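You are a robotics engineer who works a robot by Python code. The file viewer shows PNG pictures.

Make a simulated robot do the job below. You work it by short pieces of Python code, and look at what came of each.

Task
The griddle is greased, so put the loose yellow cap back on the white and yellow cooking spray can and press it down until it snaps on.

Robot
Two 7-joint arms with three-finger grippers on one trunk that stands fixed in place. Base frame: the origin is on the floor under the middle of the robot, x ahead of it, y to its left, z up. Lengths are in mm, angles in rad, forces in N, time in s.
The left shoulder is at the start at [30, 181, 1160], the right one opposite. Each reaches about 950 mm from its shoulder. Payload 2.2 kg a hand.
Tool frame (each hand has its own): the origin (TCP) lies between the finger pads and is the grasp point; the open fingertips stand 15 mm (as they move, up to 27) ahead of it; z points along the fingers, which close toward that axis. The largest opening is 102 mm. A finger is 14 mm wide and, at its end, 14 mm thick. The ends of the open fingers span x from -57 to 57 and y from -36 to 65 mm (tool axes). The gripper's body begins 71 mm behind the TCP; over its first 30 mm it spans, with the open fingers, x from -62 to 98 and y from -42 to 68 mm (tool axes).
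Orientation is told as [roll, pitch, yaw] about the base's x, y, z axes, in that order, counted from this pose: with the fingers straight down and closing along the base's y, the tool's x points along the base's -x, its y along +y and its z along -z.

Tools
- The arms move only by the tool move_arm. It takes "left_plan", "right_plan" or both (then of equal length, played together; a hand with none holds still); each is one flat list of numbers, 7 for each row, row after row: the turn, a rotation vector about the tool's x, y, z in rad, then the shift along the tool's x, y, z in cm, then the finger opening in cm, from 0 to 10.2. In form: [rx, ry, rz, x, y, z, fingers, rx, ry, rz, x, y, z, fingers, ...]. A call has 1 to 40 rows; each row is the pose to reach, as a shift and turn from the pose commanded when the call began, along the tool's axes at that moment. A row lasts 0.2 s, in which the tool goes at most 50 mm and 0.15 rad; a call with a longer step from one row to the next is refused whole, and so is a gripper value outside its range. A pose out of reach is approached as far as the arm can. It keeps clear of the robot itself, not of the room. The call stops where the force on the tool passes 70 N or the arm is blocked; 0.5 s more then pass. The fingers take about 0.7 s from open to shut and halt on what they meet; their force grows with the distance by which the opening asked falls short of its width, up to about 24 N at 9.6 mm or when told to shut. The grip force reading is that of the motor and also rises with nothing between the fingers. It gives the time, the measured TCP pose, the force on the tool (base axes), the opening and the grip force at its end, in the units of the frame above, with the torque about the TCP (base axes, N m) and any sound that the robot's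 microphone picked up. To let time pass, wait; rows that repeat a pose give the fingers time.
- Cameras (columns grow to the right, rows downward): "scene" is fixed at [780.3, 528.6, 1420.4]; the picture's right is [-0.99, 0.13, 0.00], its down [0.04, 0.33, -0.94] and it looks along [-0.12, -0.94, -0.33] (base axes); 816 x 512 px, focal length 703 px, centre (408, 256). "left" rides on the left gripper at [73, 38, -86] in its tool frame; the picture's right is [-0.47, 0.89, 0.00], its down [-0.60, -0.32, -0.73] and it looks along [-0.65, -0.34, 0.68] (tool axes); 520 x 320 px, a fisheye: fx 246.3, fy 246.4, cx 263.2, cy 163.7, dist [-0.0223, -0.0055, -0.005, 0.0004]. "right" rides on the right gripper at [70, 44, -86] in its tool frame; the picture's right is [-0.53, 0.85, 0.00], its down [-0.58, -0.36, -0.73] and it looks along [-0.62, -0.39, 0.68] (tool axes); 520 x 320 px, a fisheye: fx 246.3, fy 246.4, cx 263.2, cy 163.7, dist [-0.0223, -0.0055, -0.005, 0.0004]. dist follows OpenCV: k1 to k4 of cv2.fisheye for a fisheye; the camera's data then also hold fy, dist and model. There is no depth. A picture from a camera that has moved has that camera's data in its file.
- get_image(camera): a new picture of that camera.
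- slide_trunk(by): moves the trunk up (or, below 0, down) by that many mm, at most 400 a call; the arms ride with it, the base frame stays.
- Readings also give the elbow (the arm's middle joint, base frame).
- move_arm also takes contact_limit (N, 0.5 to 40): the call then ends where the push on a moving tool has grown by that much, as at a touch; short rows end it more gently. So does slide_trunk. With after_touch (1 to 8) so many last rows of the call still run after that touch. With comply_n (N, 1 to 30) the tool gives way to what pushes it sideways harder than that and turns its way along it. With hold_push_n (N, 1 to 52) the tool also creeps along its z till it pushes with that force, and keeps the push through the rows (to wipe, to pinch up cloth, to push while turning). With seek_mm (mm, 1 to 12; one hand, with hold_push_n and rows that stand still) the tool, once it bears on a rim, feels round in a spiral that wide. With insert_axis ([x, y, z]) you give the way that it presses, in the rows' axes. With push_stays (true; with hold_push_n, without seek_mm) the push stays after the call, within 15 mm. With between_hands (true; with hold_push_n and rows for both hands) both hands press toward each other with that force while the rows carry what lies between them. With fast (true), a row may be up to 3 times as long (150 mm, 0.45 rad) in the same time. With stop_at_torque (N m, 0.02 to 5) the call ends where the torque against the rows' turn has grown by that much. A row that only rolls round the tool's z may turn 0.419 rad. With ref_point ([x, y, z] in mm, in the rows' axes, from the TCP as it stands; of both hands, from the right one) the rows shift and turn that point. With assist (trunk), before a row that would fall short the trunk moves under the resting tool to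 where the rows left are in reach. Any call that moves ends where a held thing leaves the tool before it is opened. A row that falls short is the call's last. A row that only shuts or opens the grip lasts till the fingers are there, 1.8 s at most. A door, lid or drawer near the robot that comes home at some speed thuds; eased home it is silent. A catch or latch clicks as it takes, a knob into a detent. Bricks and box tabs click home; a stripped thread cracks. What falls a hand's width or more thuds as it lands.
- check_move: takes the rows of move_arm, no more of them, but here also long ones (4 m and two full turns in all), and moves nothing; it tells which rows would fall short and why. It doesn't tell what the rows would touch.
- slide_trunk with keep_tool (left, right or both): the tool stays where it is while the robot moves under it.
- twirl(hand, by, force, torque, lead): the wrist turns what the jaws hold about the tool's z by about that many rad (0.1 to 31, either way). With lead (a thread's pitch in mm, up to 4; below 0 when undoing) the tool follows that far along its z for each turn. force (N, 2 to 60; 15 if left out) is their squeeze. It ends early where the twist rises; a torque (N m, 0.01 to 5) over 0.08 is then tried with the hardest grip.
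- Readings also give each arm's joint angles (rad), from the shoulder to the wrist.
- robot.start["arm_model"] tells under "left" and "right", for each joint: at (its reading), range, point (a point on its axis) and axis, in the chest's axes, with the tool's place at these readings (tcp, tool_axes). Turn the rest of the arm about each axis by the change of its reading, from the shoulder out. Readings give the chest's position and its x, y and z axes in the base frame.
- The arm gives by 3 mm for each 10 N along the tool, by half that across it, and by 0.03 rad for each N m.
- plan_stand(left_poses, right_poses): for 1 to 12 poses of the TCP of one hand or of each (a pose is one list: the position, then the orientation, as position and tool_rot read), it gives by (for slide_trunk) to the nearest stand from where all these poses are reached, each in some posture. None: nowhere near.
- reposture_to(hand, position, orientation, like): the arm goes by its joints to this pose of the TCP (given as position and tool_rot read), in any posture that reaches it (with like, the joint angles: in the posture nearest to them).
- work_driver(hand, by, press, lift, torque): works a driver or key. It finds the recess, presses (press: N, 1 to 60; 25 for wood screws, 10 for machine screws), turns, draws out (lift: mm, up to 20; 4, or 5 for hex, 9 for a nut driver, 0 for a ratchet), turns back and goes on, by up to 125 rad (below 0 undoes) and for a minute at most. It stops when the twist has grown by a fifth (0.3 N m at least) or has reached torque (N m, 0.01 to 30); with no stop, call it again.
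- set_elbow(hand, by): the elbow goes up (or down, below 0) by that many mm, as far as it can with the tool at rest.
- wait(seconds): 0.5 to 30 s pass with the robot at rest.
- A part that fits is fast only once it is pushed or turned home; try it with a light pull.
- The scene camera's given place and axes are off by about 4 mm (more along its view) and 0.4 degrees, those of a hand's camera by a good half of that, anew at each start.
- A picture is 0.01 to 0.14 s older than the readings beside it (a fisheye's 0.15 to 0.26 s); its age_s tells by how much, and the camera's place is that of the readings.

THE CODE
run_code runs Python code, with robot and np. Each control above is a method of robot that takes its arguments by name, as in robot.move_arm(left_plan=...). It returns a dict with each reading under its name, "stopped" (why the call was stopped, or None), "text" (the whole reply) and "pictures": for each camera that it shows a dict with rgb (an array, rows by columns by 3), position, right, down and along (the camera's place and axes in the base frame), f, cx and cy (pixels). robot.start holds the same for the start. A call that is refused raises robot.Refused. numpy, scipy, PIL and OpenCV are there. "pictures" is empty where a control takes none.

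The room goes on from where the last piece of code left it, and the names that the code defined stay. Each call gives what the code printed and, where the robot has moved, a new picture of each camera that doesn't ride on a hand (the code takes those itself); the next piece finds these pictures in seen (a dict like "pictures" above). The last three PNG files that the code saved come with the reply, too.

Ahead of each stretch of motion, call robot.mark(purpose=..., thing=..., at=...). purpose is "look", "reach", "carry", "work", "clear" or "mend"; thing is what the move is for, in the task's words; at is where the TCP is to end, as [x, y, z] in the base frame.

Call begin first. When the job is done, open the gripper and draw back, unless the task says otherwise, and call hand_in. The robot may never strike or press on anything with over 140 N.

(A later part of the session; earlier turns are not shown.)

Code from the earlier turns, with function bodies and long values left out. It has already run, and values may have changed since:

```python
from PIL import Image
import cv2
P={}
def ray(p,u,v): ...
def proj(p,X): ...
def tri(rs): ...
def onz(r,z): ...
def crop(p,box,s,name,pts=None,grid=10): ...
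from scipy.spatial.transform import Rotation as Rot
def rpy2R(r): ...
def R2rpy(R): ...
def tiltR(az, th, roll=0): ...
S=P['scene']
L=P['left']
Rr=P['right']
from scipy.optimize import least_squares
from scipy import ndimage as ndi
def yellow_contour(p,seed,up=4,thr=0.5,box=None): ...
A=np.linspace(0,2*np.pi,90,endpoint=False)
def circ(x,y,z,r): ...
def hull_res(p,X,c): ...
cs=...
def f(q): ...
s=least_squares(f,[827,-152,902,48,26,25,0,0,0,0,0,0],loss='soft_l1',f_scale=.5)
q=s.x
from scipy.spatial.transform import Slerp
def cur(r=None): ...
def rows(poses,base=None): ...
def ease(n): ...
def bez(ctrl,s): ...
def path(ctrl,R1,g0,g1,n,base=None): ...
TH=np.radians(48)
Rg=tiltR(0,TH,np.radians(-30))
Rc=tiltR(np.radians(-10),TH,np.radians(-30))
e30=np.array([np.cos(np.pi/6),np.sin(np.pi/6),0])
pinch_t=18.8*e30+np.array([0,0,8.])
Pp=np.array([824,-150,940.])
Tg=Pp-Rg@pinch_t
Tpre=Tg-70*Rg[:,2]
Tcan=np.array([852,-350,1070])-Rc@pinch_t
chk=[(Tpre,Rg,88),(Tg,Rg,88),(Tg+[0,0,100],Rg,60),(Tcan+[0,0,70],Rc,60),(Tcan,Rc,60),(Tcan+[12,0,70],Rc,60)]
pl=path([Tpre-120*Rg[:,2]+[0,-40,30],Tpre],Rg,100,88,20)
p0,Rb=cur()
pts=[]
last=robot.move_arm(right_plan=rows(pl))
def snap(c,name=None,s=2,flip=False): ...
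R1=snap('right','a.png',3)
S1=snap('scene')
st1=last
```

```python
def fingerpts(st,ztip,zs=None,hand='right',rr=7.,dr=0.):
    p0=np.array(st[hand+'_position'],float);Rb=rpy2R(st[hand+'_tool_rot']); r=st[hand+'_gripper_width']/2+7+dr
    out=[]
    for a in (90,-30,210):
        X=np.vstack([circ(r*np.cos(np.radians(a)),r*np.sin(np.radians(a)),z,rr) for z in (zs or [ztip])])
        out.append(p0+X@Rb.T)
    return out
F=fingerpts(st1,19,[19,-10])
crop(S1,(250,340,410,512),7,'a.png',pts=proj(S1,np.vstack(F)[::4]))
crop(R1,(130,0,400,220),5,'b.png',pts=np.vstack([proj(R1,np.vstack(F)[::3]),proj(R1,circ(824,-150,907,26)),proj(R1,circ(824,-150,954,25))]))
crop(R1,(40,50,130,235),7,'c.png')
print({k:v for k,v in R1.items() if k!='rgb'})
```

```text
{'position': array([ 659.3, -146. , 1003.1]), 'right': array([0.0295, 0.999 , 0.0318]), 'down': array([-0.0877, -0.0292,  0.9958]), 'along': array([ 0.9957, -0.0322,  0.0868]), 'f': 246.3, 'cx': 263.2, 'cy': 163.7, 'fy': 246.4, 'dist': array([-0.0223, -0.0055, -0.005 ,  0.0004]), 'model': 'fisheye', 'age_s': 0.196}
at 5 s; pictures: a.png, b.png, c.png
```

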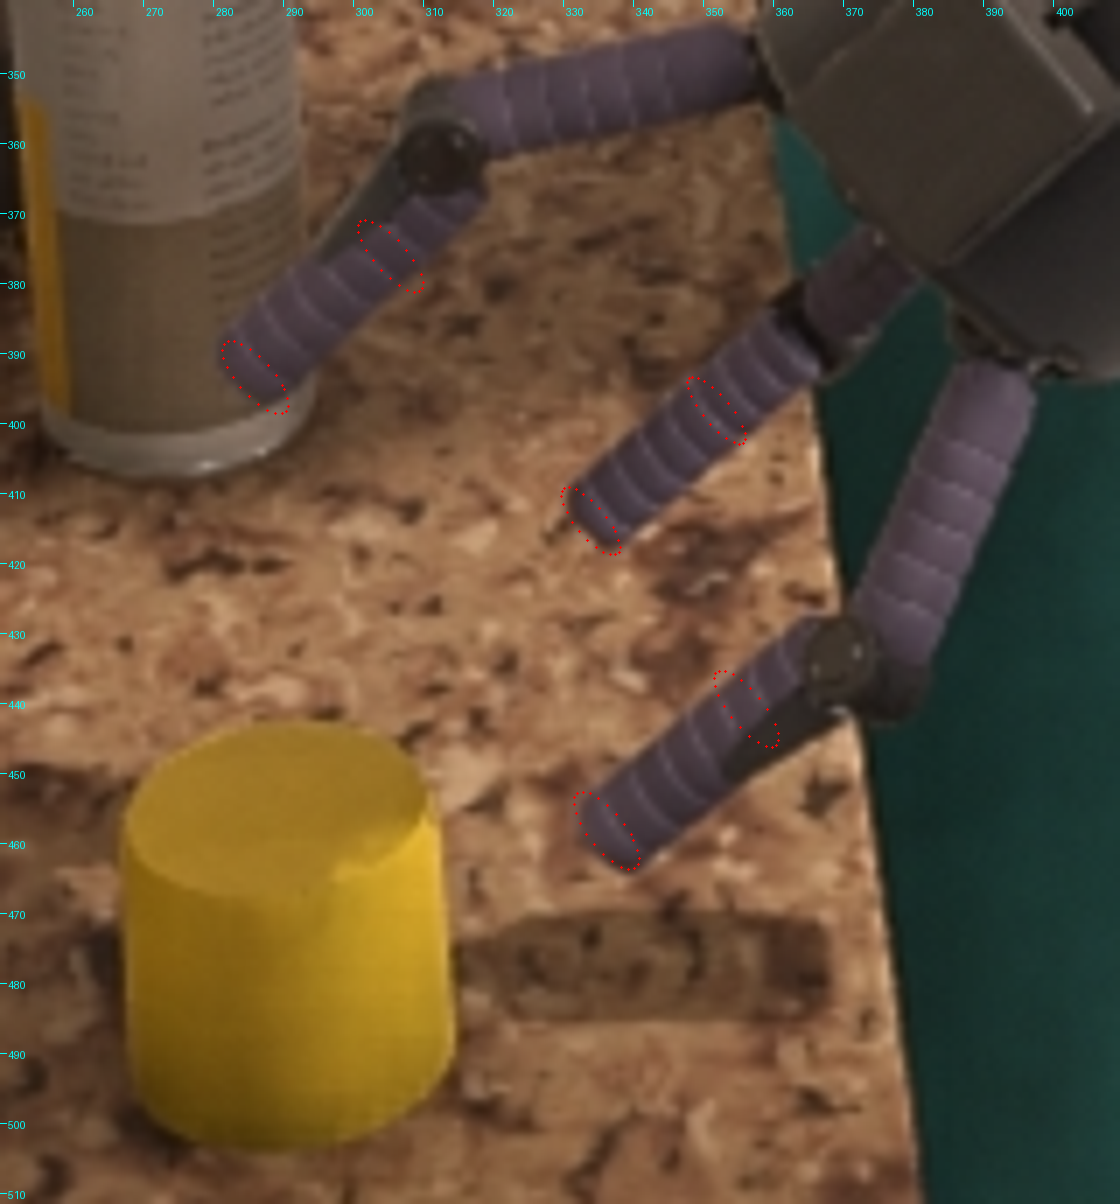

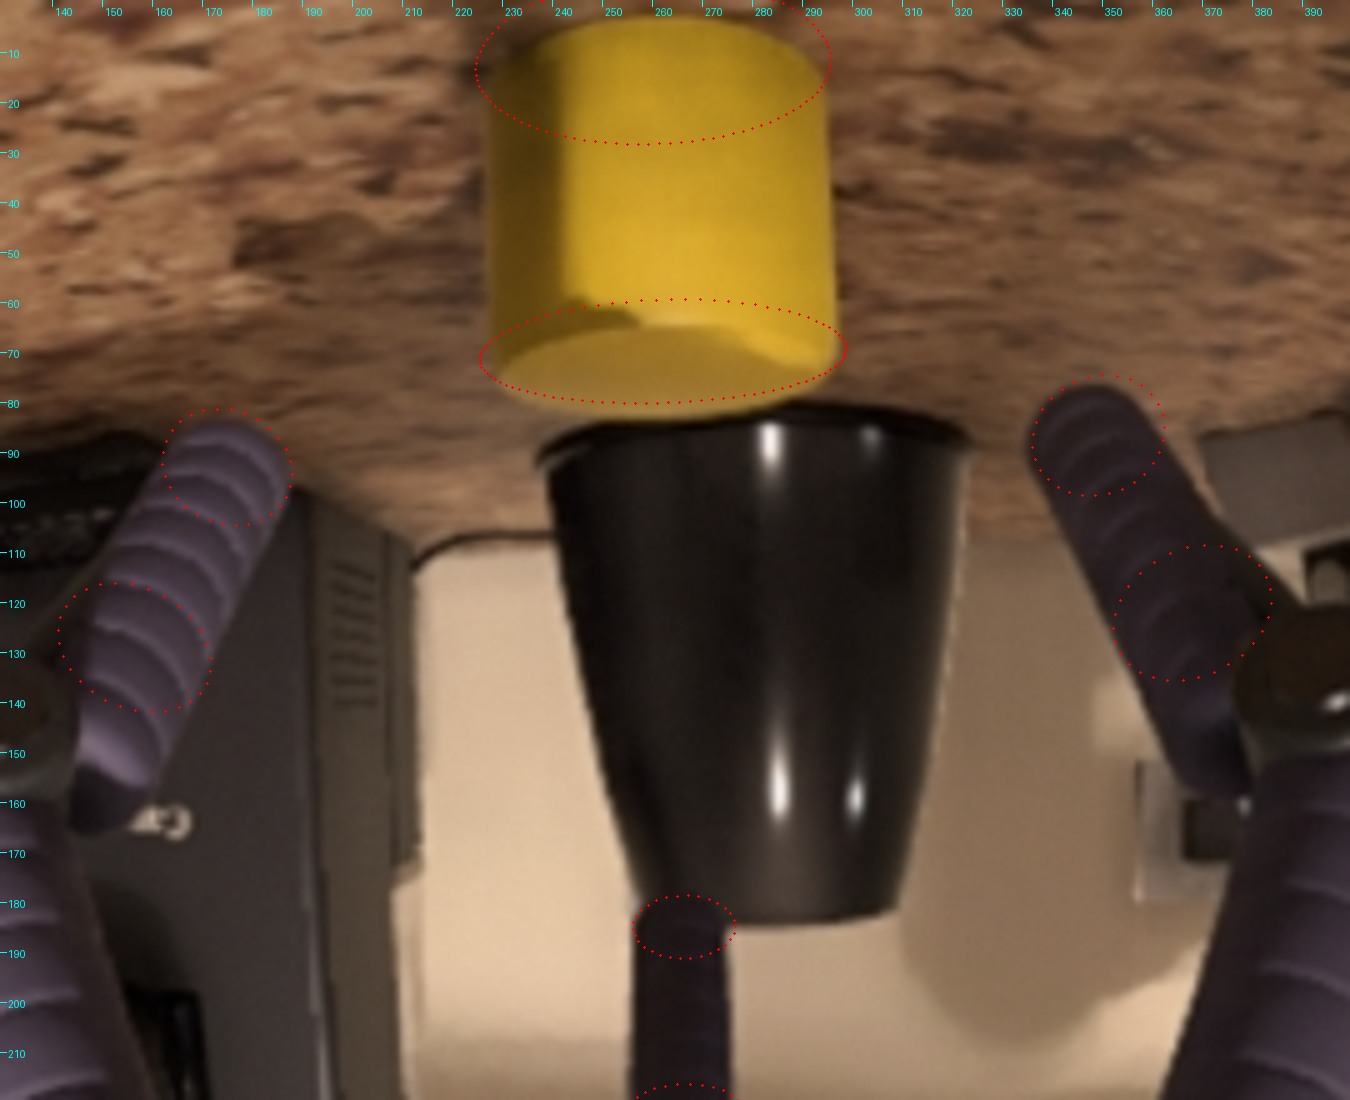

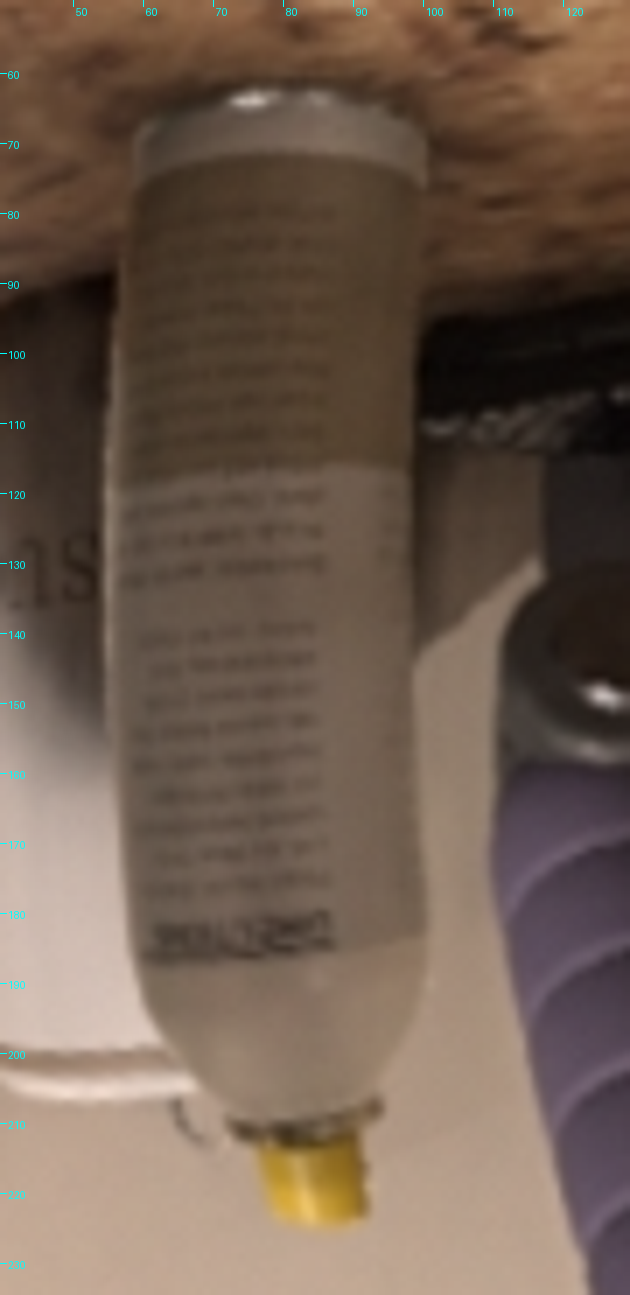

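```python
def sample(p,uv):
    rgb=p['rgb'].astype(float)
    return np.stack([ndi.map_coordinates(rgb[...,c],[uv[...,1],uv[...,0]],order=3,mode='nearest') for c in range(3)],-1)
def hull_pts(p,X,step=2.):
    q=proj(p,X); q=q[cv2.convexHull(q.astype(np.float32),returnPoints=False)[:,0]]
    q=np.vstack([q,q[:1]]); d=np.r_[0,np.cumsum(np.linalg.norm(np.diff(q,axis=0),axis=1))]
    t=np.arange(0,d[-1],step); f=lambda t:np.stack([np.interp(t%d[-1],d,q[:,0]),np.interp(t%d[-1],d,q[:,1])],1)
    c=f(t); e=f(t+.7)-f(t-.7); n=np.stack([e[:,1],-e[:,0]],1); n/=np.linalg.norm(n,axis=1)[:,None]
    if ((c-c.mean(0))*n).sum()<0:n=-n
    return c,n
def edges(p,c,n,w=3.,ming=6):
    t=np.arange(-w,w+.01,.2); tg=np.stack([-n[:,1],n[:,0]],1)
    v=sum(sample(p,c[:,None]+t[None,:,None]*n[:,None]+k*tg[:,None]) for k in (-1,0,1))/3
    g=np.linalg.norm(ndi.gaussian_filter1d(v,2.5,axis=1,order=1,mode='nearest'),axis=2)*5
    i=g.argmax(1); ok=(g.max(1)>ming)&(i>1)&(i<len(t)-2)
    return (c+t[i][:,None]*n)[ok]
def capX(q): return np.vstack([circ(q[0],q[1],q[2],q[4]),circ(q[0],q[1],q[2]+q[3],q[5])])
q=np.array([827,-150,909,47,25.7,25.])
for it in range(3):
    E=[edges(p,*hull_pts(p,capX(q)),w=4 if it==0 else 2.5) for p in (S1,R1)]
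    s=least_squares(lambda z:np.r_[hull_res(S1,capX(z),E[0]+[0,z[6]]),hull_res(R1,capX(z),E[1]),z[6]],np.r_[q[:6],0],loss='soft_l1',f_scale=.3); q=s.x
    print(q.round(2),np.std(s.fun))
qcap=q
crop(S1,(255,430,330,512),8,'a.png',pts=np.vstack([proj(S1,capX(q))-[0,q[6]]]))
crop(R1,(215,0,310,95),8,'b.png',pts=np.vstack([proj(R1,capX(q))]))
print('nozzle top',tri([ray(S,267.7,285.3),ray(R1,85.3,222.8)]))
print('valve cup',tri([ray(S,268.2,295.5),ray(R1,83.2,209.8)]))
print('label top',tri([ray(S,269.8,315),ray(R1,79.5,184.8)]))
print('base',tri([ray(S,275,398.5),ray(R1,79.5,68)]))
print('coffee handle',tri([ray(S,174,208),ray(R1,135,257)]))
```

```text
[ 826.8  -150.16  911.55   44.73   25.84   23.95   -1.9 ] 1.3571147999021569
[ 826.95 -150.08  911.38   44.73   25.71   23.99   -1.56] 0.9378075992218676
[ 826.95 -150.05  911.29   44.79   25.61   24.03   -1.59] 0.8968107720822397
nozzle top (array([ 854.6498128 , -348.12388743, 1079.97810539]), [1.4264210203022951, 1.4264210203022372])
valve cup (array([ 854.94197499, -348.05428841, 1065.42734682]), [1.52533386320871, 1.5253338632083417])
label top (array([ 854.34482386, -347.43390687, 1037.78962191]), [1.2466327496517637, 1.2466327496519565])
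base (array([ 854.73653918, -348.05617251,  911.15121418]), [0.7408112270271155, 0.7408112270272695])
coffee handle (array([ 970.02394006, -369.22656746, 1179.47620013]), [6.071994195463151, 6.071994195462984])
at 5 s; pictures: a.png, b.png
```

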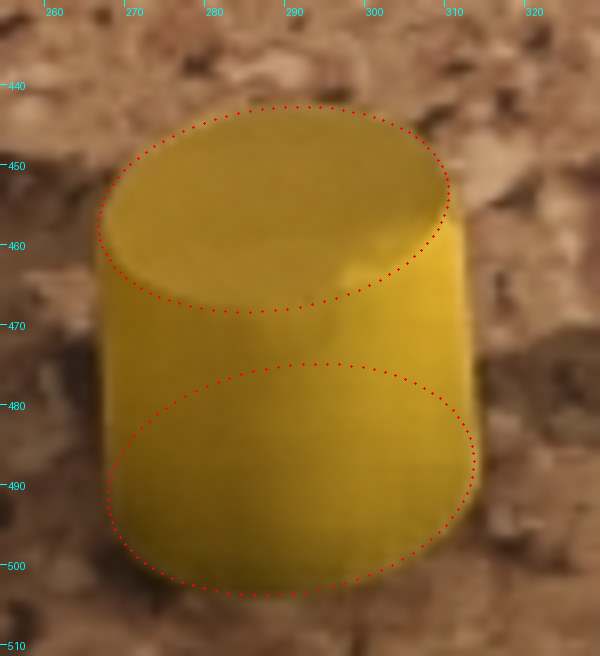

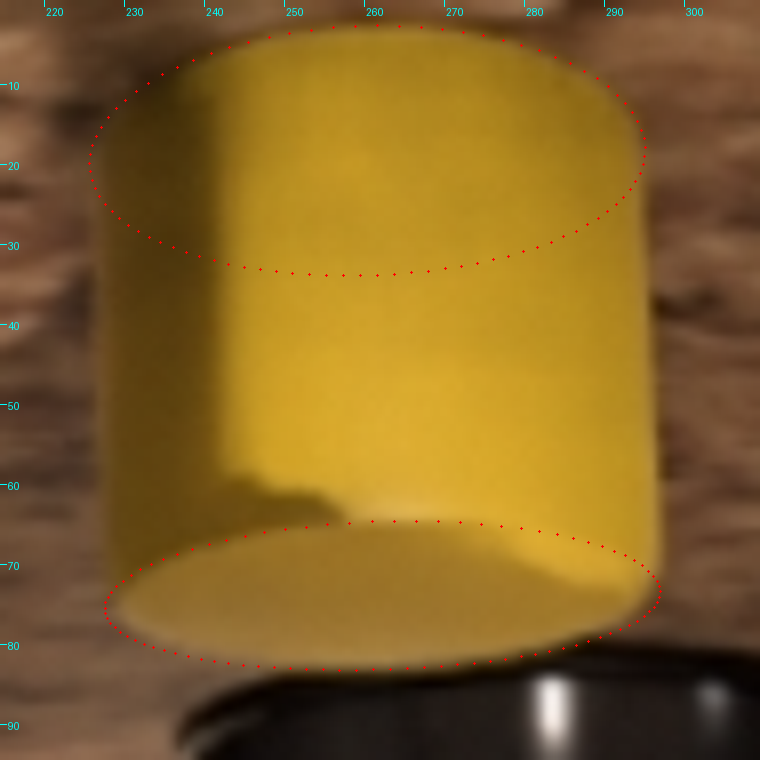

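```python
pinch_t=18.3*e30+np.array([0,0,10.])
Pp=np.array([827,-150,940.])
Tg=Pp-Rg@pinch_t
robot.mark(purpose='reach',thing='yellow cap',at=[float(x) for x in Tg])
pl=path([Tg],Rg,87,76,6)+[(Tg,Rg,76),(Tg,Rg,46)]
last=robot.move_arm(right_plan=rows(pl))
print(Tg,last['text'])
R2=snap('right','a.png',3); S2=snap('scene'); st2=last
crop(S2,(220,380,430,512),6,'b.png',pts=proj(S1,capX(qcap))[::2]-[0,qcap[6]])
```

```text
[ 831.81364184 -150.          960.29085637] clock: 8.1
left_position: [587.8, 35.5, 1225.8]
left_tool_rot: [0.002, 0.004, 0.001]
left_force: [0.6, -0.2, -0.5]
left_mean force: [0.06, -0.04, -0.02]
left_ft_torque: [0.02, 0.01, -0.01]
left_gripper_width: 100.0
left_gripper_force: 0.0
left_joint angles: [-0.408, 0.646, 0.007, 1.154, -0.323, 1.48, 0.463]
left_elbow: [268.2, 178.6, 1452.2]
right_position: [833.7, -151.9, 961.7]
right_tool_rot: [-0.512, -0.703, 0.712]
right_force: [-0.2, -0.1, -0.5]
right_mean force: [0.05, -0.06, 0.06]
right_ft_torque: [0.03, 0.02, -0.02]
right_gripper_width: 56.1
right_gripper_force: 23.5
right_joint angles: [-0.023, 0.796, 0.635, 0.757, -1.281, 0.26, 0.497]
right_elbow: [356.8, -216.0, 1271.5]
right joints allow a turn about the tool's z of: [3.142, -3.84]
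trunk travel left (down, up): [-244.0, 296.0]
chest position: [4.5, -0.7, 1159.3]
chest axes: [[1.0, 0.0, -0.004], [0.0, 1.0, 0.0004], [0.004, -0.0004, 1.0]]
at 8 s; pictures: scene, a.png, b.png
```

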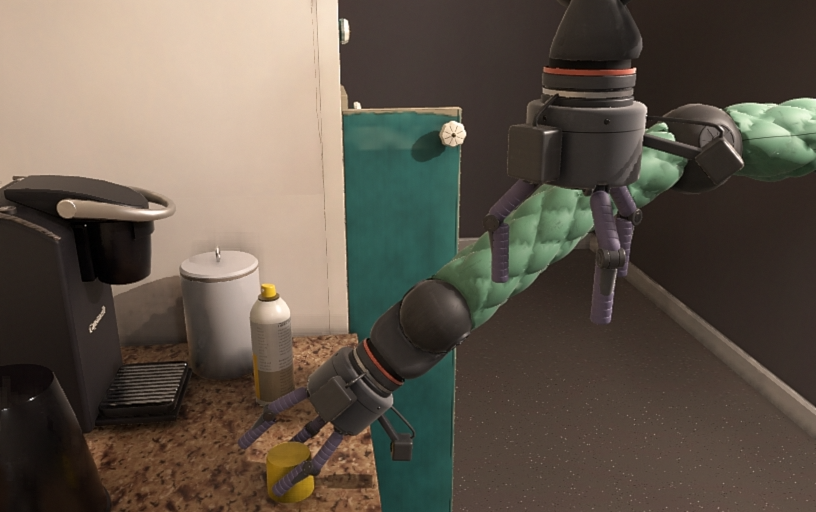

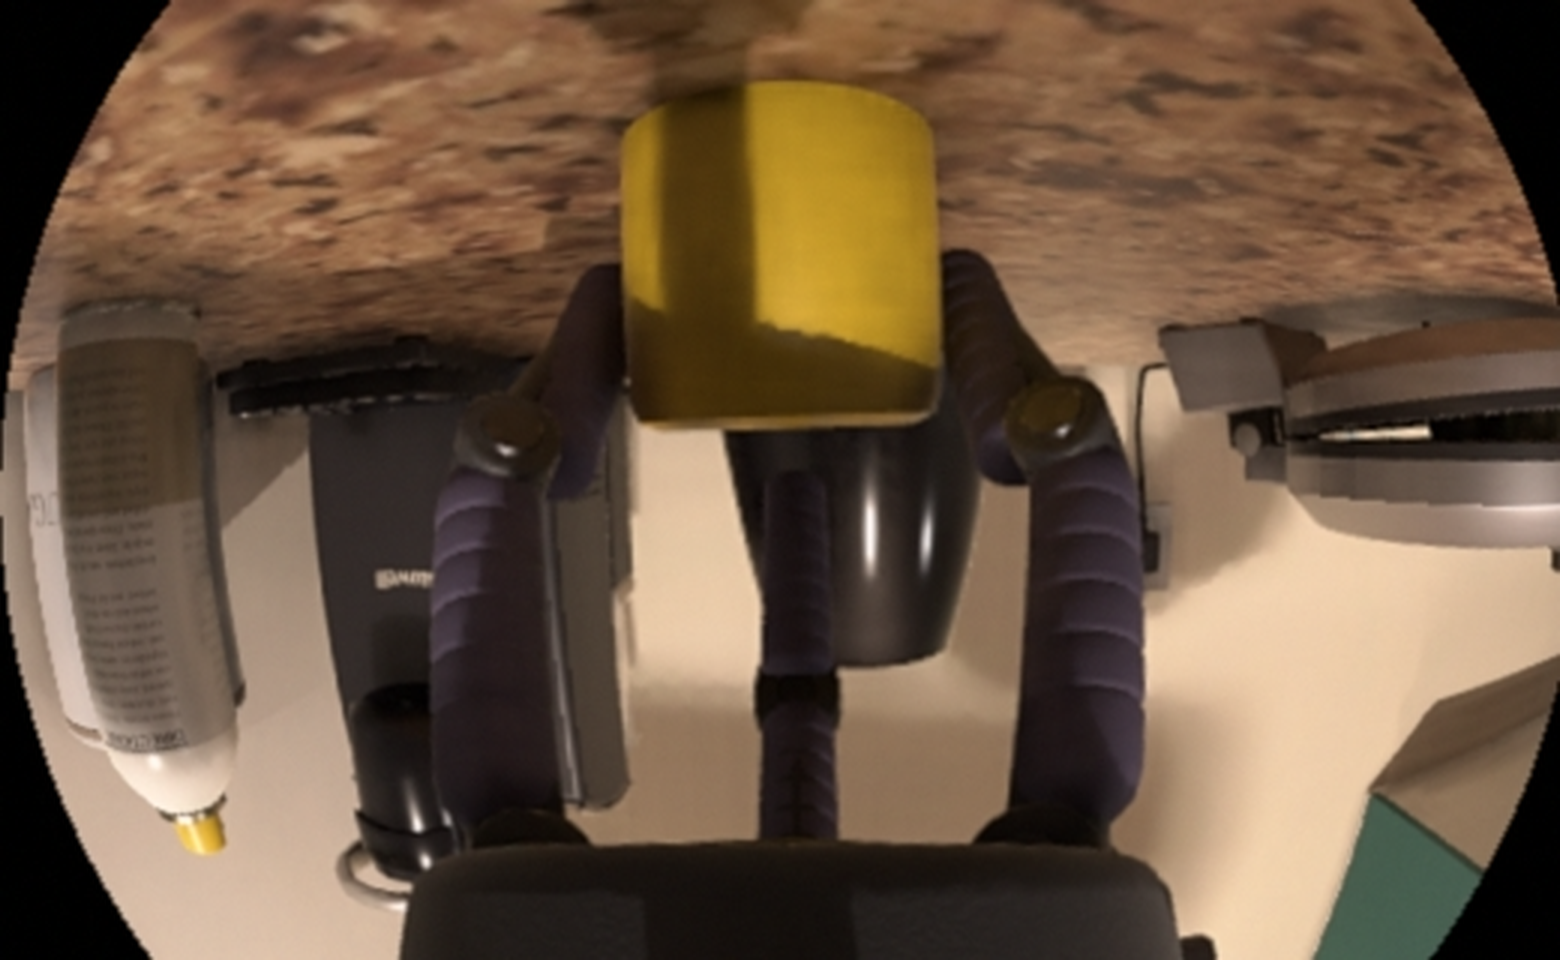

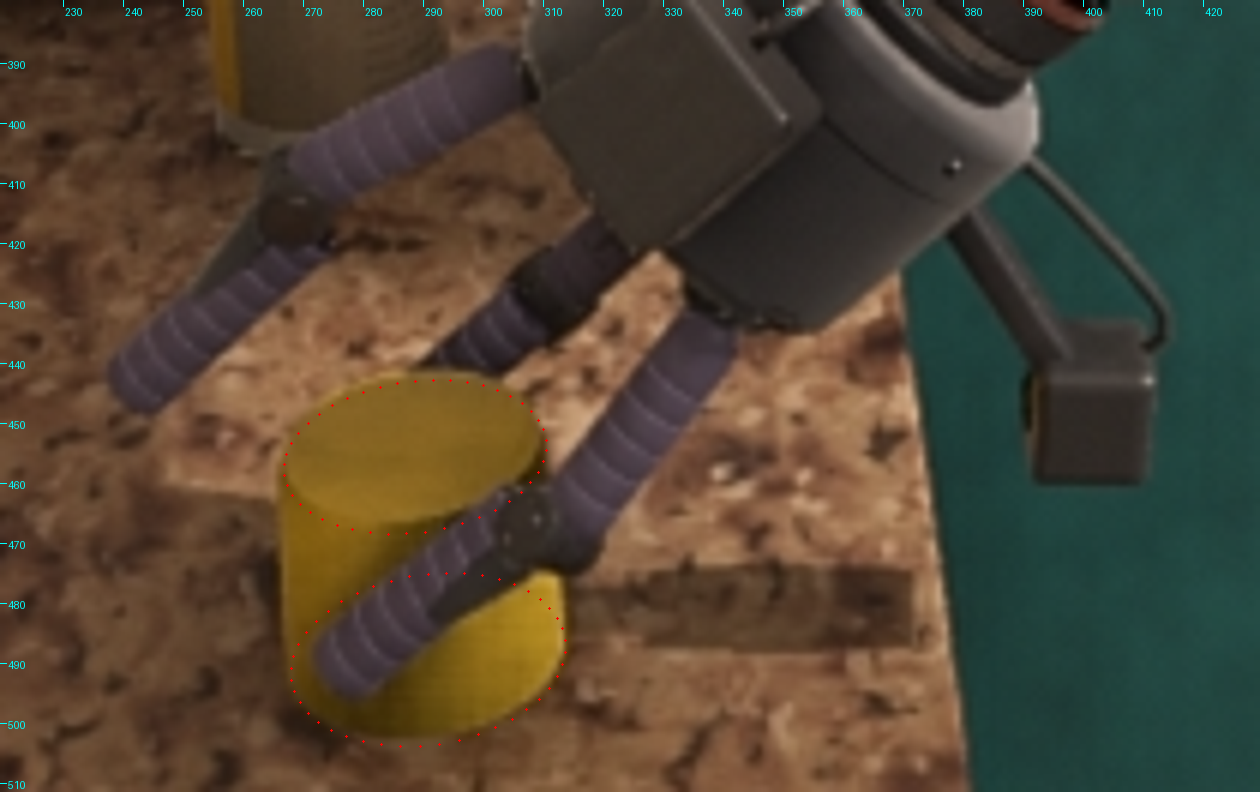

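```python
def capM(z,H=44.8,r0=25.5,r1=24.9,r2=23.3,ch=2.):
    X=np.vstack([circ(0,0,0,r0),circ(0,0,H-ch,r1),circ(0,0,H,r2)])
    return Rot.from_rotvec([z[3],z[4],0]).apply(X)+z[:3]
# shape from the standing cap
z=np.array([827,-150,911.3,44.8,25.5,24.9,23.3,-1.5])
mk=lambda z:capM(np.r_[z[:3],0,0],*z[3:7])
for it in range(3):
    E=[edges(S,*hull_pts(S,mk(z)),w=3),edges(R1,*hull_pts(R1,mk(z)),w=2.5)]
    s=least_squares(lambda z:np.r_[hull_res(S,mk(z),E[0]+[0,z[7]]),hull_res(R1,mk(z),E[1]),z[7]*.3],z,loss='cauchy',f_scale=.3); z=s.x
print(z.round(2),np.median(abs(s.fun))); shape=z[3:7]; dvS=z[7]
def fitcap(ps,z,offs,w0=4):
    z=np.array(z,float)
    for it in range(4):
        E=[]
        for p,o in zip(ps,offs):
            c,n=hull_pts(p,capM(z,*shape)); E.append(edges(p,c-o,n,w=w0 if it==0 else 2.5)+o)
        s=least_squares(lambda z:np.concatenate([hull_res(p,capM(z,*shape),e) for p,e in zip(ps,E)]),z,loss='cauchy',f_scale=.4,x_scale=[1,1,1,.02,.02]); z=s.x
    return z,np.median(abs(s.fun))
oS=np.array([0,dvS]);o0=np.zeros(2)
z2,e=fitcap([S2,R2],[827.5,-151,912,0,0],[oS,o0]); print(z2[:3].round(1),np.degrees(z2[3:]).round(2),e)
zz,e=fitcap([R2],z2,[o0]); print(zz[:3].round(1),np.degrees(zz[3:]).round(2),e)
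crop(R2,(190,15,330,155),7,'a.png',pts=proj(R2,capM(z2,*shape)))
crop(S2,(255,430,330,512),8,'b.png',pts=proj(S2,capM(z2,*shape))-oS)
```

```text
[ 826.84 -150.31  911.37   44.72   25.61   22.86   24.48   -1.82] 0.3452823555045703
[ 829.1 -153.2  911. ] [-0.01 -1.86] 0.3000666367763726
[ 829.7 -153.3  910.9] [-0.09 -2.33] 0.2912751268801197
at 8 s; pictures: a.png, b.png
```

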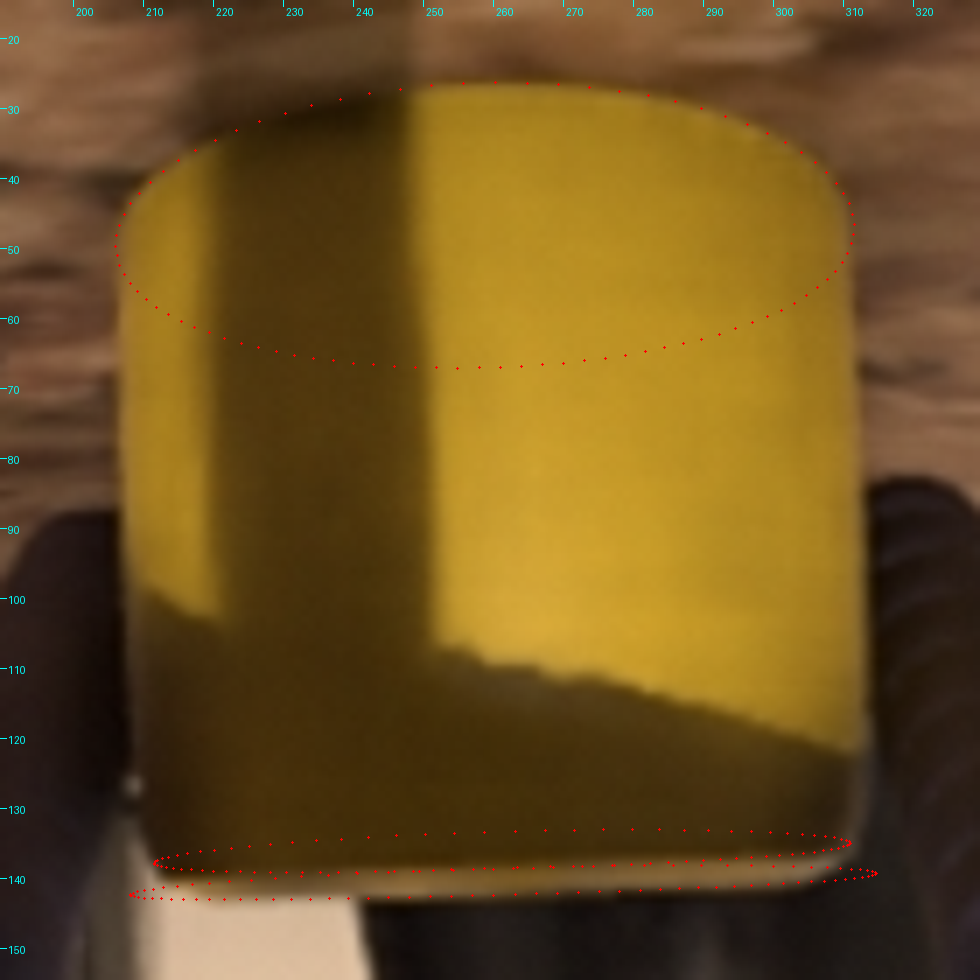

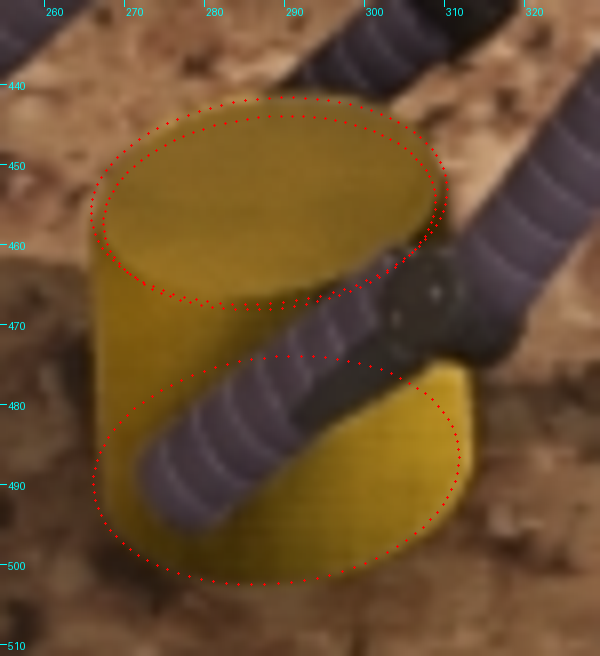

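```python
v=np.array([827,-150,911.3, 827.8,-153,911.5,0,0, 45,25.5,25.3,2., 0,-1.5])
def un(v):
    sh=(v[8],v[9],v[10],v[10]-v[11],v[11])
    return capM(np.r_[v[:3],0,0],*sh),capM(v[3:8],*sh),v[12:14],sh
for it in range(4):
    X1,X2,o,sh=un(v)
    E=[]
    for p,X,oo in ((S,X1,o),(R1,X1,o0),(S2,X2,o),(R2,X2,o0)):
        c,n=hull_pts(p,X); E.append(edges(p,c-oo,n,w=2.5))
    def f(v):
        X1,X2,o,sh=un(v)
        return np.r_[hull_res(S,X1,E[0]+o),hull_res(R1,X1,E[1]),hull_res(S2,X2,E[2]+o),hull_res(R2,X2,E[3]),o*.3]
    s=least_squares(f,v,loss='cauchy',f_scale=.4,x_scale=[1]*6+[.02,.02]+[1]*6); v=s.x
    print(v.round(3),np.median(abs(s.fun)))
X1,X2,oS,shape=un(v); z2=v[3:8]
crop(R2,(190,15,330,155),7,'a.png',pts=proj(R2,X2))
crop(S2,(255,430,330,512),8,'b.png',pts=proj(S2,X2)-oS)
p0,Rb=cur()
rim_t=Rb.T@(z2[:3]-p0); ax_t=Rb.T@Rot.from_rotvec([z2[3],z2[4],0]).apply([0,0,1])
print(rim_t,ax_t)
def level(R,ax_t):
    a=R@ax_t; return Rot.from_rotvec(np.cross(a,[0,0,1.])).as_matrix()@R
Rh=level(Rot.from_euler('z',np.radians(-10)).as_matrix()@Rb,ax_t)
can=np.array([854.7,-348.])
Th=np.r_[can,1094]-Rh@rim_t
pl=path([p0+[-10,0,170],Th+[-20,130,25],Th],Rh,46,46,16)
for a in pl: print((a[0]+a[1]@rim_t).round())
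print(max(np.linalg.norm(a[0]-b[0]) for a,b in zip(pl[:-1],pl[1:])))
print(robot.check_move(right_plan=rows(pl))['text'])
```

```text
[ 8.30439e+02 -1.50427e+02  9.09358e+02  8.31891e+02 -1.53345e+02
  9.09614e+02 -3.00000e-03 -2.30000e-02  4.63560e+01  2.60410e+01
  2.51700e+01  2.49600e+00 -3.38500e+00 -2.40000e-01] 0.1926406251568652
[ 8.31191e+02 -1.50432e+02  9.08986e+02  8.32474e+02 -1.53354e+02
  9.09216e+02 -1.00000e-03 -1.70000e-02  4.68850e+01  2.61640e+01
  2.52420e+01  3.53500e+00 -4.01100e+00  1.96000e-01] 0.2064763747975813
[ 8.31234e+02 -1.50421e+02  9.08981e+02  8.32575e+02 -1.53367e+02
  9.09239e+02 -2.00000e-03 -1.90000e-02  4.68150e+01  2.61880e+01
  2.52210e+01  3.31700e+00 -4.07100e+00  2.15000e-01] 0.18461624871647808
[ 8.31437e+02 -1.50441e+02  9.08870e+02  8.32728e+02 -1.53372e+02
  9.09122e+02 -2.00000e-03 -1.70000e-02  4.69700e+01  2.62050e+01
  2.52770e+01  3.72700e+00 -4.22800e+00  3.65000e-01] 0.16565901118072823
[35.2866855  18.69641771 34.24652973] [-0.63716971 -0.36646615 -0.67802458]
[ 832. -153.  914.]
[ 832. -154.  928.]
[ 831. -155.  949.]
[ 830. -158.  976.]
[ 829. -163. 1004.]
[ 829. -172. 1031.]
[ 830. -185. 1055.]
[ 832. -202. 1075.]
[ 835. -223. 1088.]
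[ 839. -246. 1097.]
[ 843. -271. 1100.]
[ 847. -295. 1101.]
[ 850. -317. 1099.]
[ 852. -333. 1097.]
[ 854. -344. 1095.]
[ 855. -348. 1094.]
28.801579514684413
every row is in reach
at 8 s; pictures: scene, a.png, b.png
```

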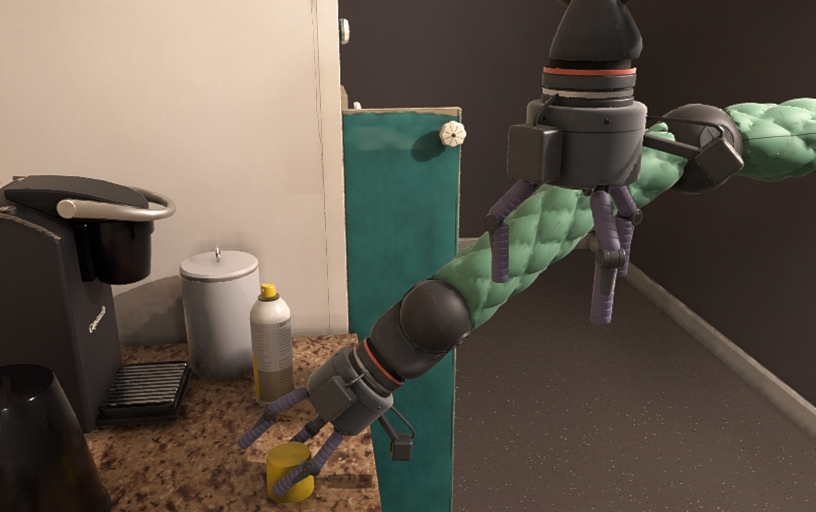

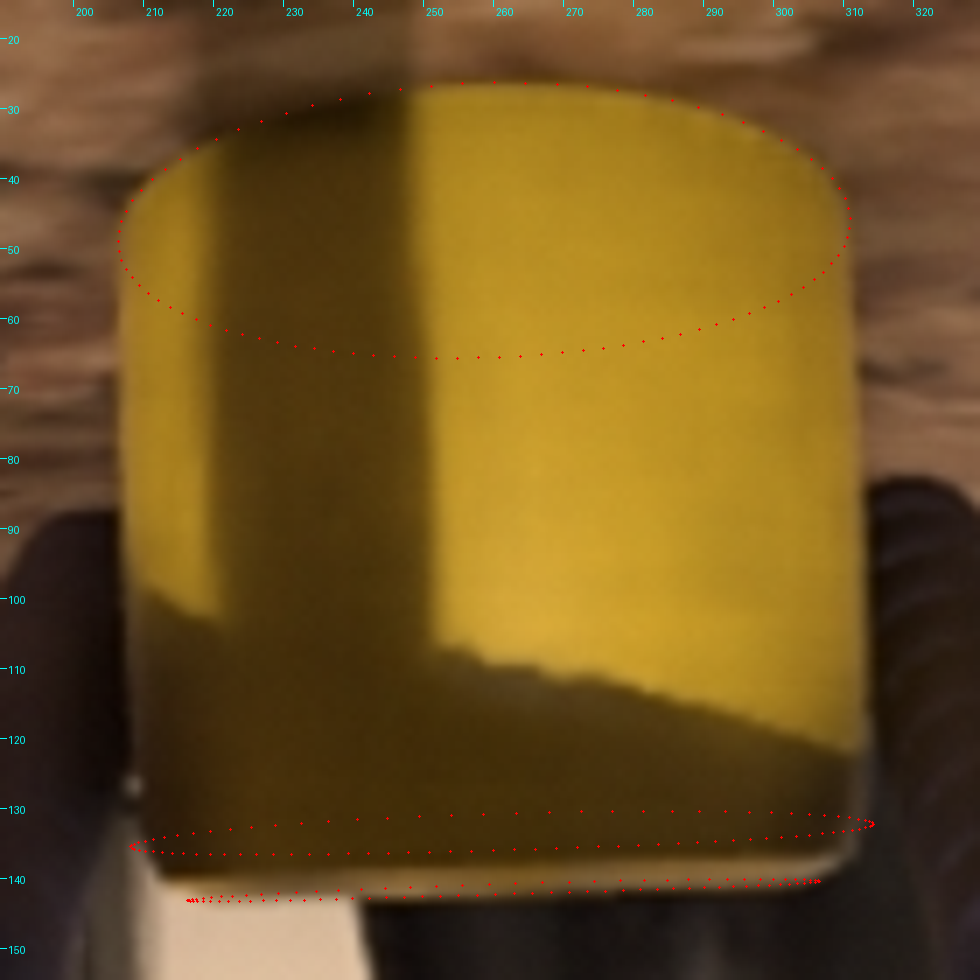

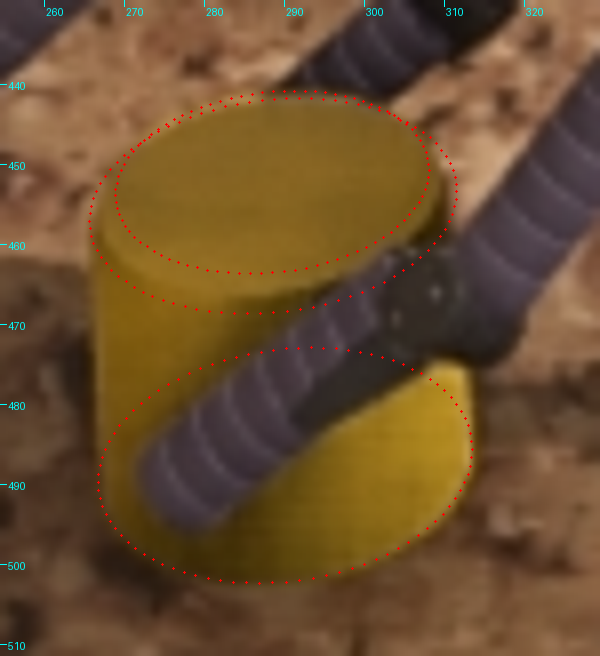

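```python
p0,Rb=cur()
rim_t=Rb.T@(np.array([828.5,-153.3,911])-p0); ax_t=Rb.T@Rot.from_rotvec([-.001,-.010,0]).apply([0,0,1])
Rh=level(Rot.from_euler('z',np.radians(-10)).as_matrix()@Rb,ax_t)
Th=np.r_[can,1092]-Rh@rim_t
pl=path([p0+[-10,0,170],Th+[-20,130,30],Th],Rh,46,46,14)
robot.mark(purpose='carry',thing='yellow cap',at=[float(x) for x in Th-[0,0,50]])
last=robot.move_arm(right_plan=rows(pl))
print(Th,R2rpy(Rh),last['text'])
R3=snap('right','a.png',3); S3=snap('scene'); L3=snap('left'); st3=last
crop(S3,(215,200,335,340),8,'b.png')
crop(L3,(120,165,220,285),8,'c.png')
```

```text
[ 860.55434007 -347.66213556 1142.64684146] [-0.50249953 -0.69606057  0.53135006] clock: 11.7
left_position: [587.9, 35.6, 1226.1]
left_tool_rot: [0.002, 0.004, 0.001]
left_force: [0.3, -0.3, -0.7]
left_ft_torque: [0.01, 0.0, -0.02]
left_gripper_width: 100.0
left_gripper_force: 0.1
left_joint angles: [-0.408, 0.646, 0.007, 1.155, -0.323, 1.48, 0.463]
left_elbow: [268.2, 178.6, 1452.2]
right_position: [859.3, -345.5, 1142.6]
right_tool_rot: [-0.505, -0.696, 0.54]
right_force: [0.0, 0.8, 0.1]
right_ft_torque: [0.0, 0.03, 0.02]
right_gripper_width: 56.1
right_gripper_force: 23.4
right_joint angles: [0.119, 0.852, 0.103, 0.792, -0.534, 0.539, -0.29]
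right_elbow: [343.0, -284.0, 1336.3]
right joints allow a turn about the tool's z of: [3.316, -2.618]
trunk travel left (down, up): [-244.0, 296.0]
chest position: [4.5, -1.4, 1157.6]
chest axes: [[1.0, 0.0, -0.0041], [0.0, 1.0, 0.0009], [0.0041, -0.0009, 1.0]]
at 12 s; pictures: scene, a.png, b.png, c.png
```

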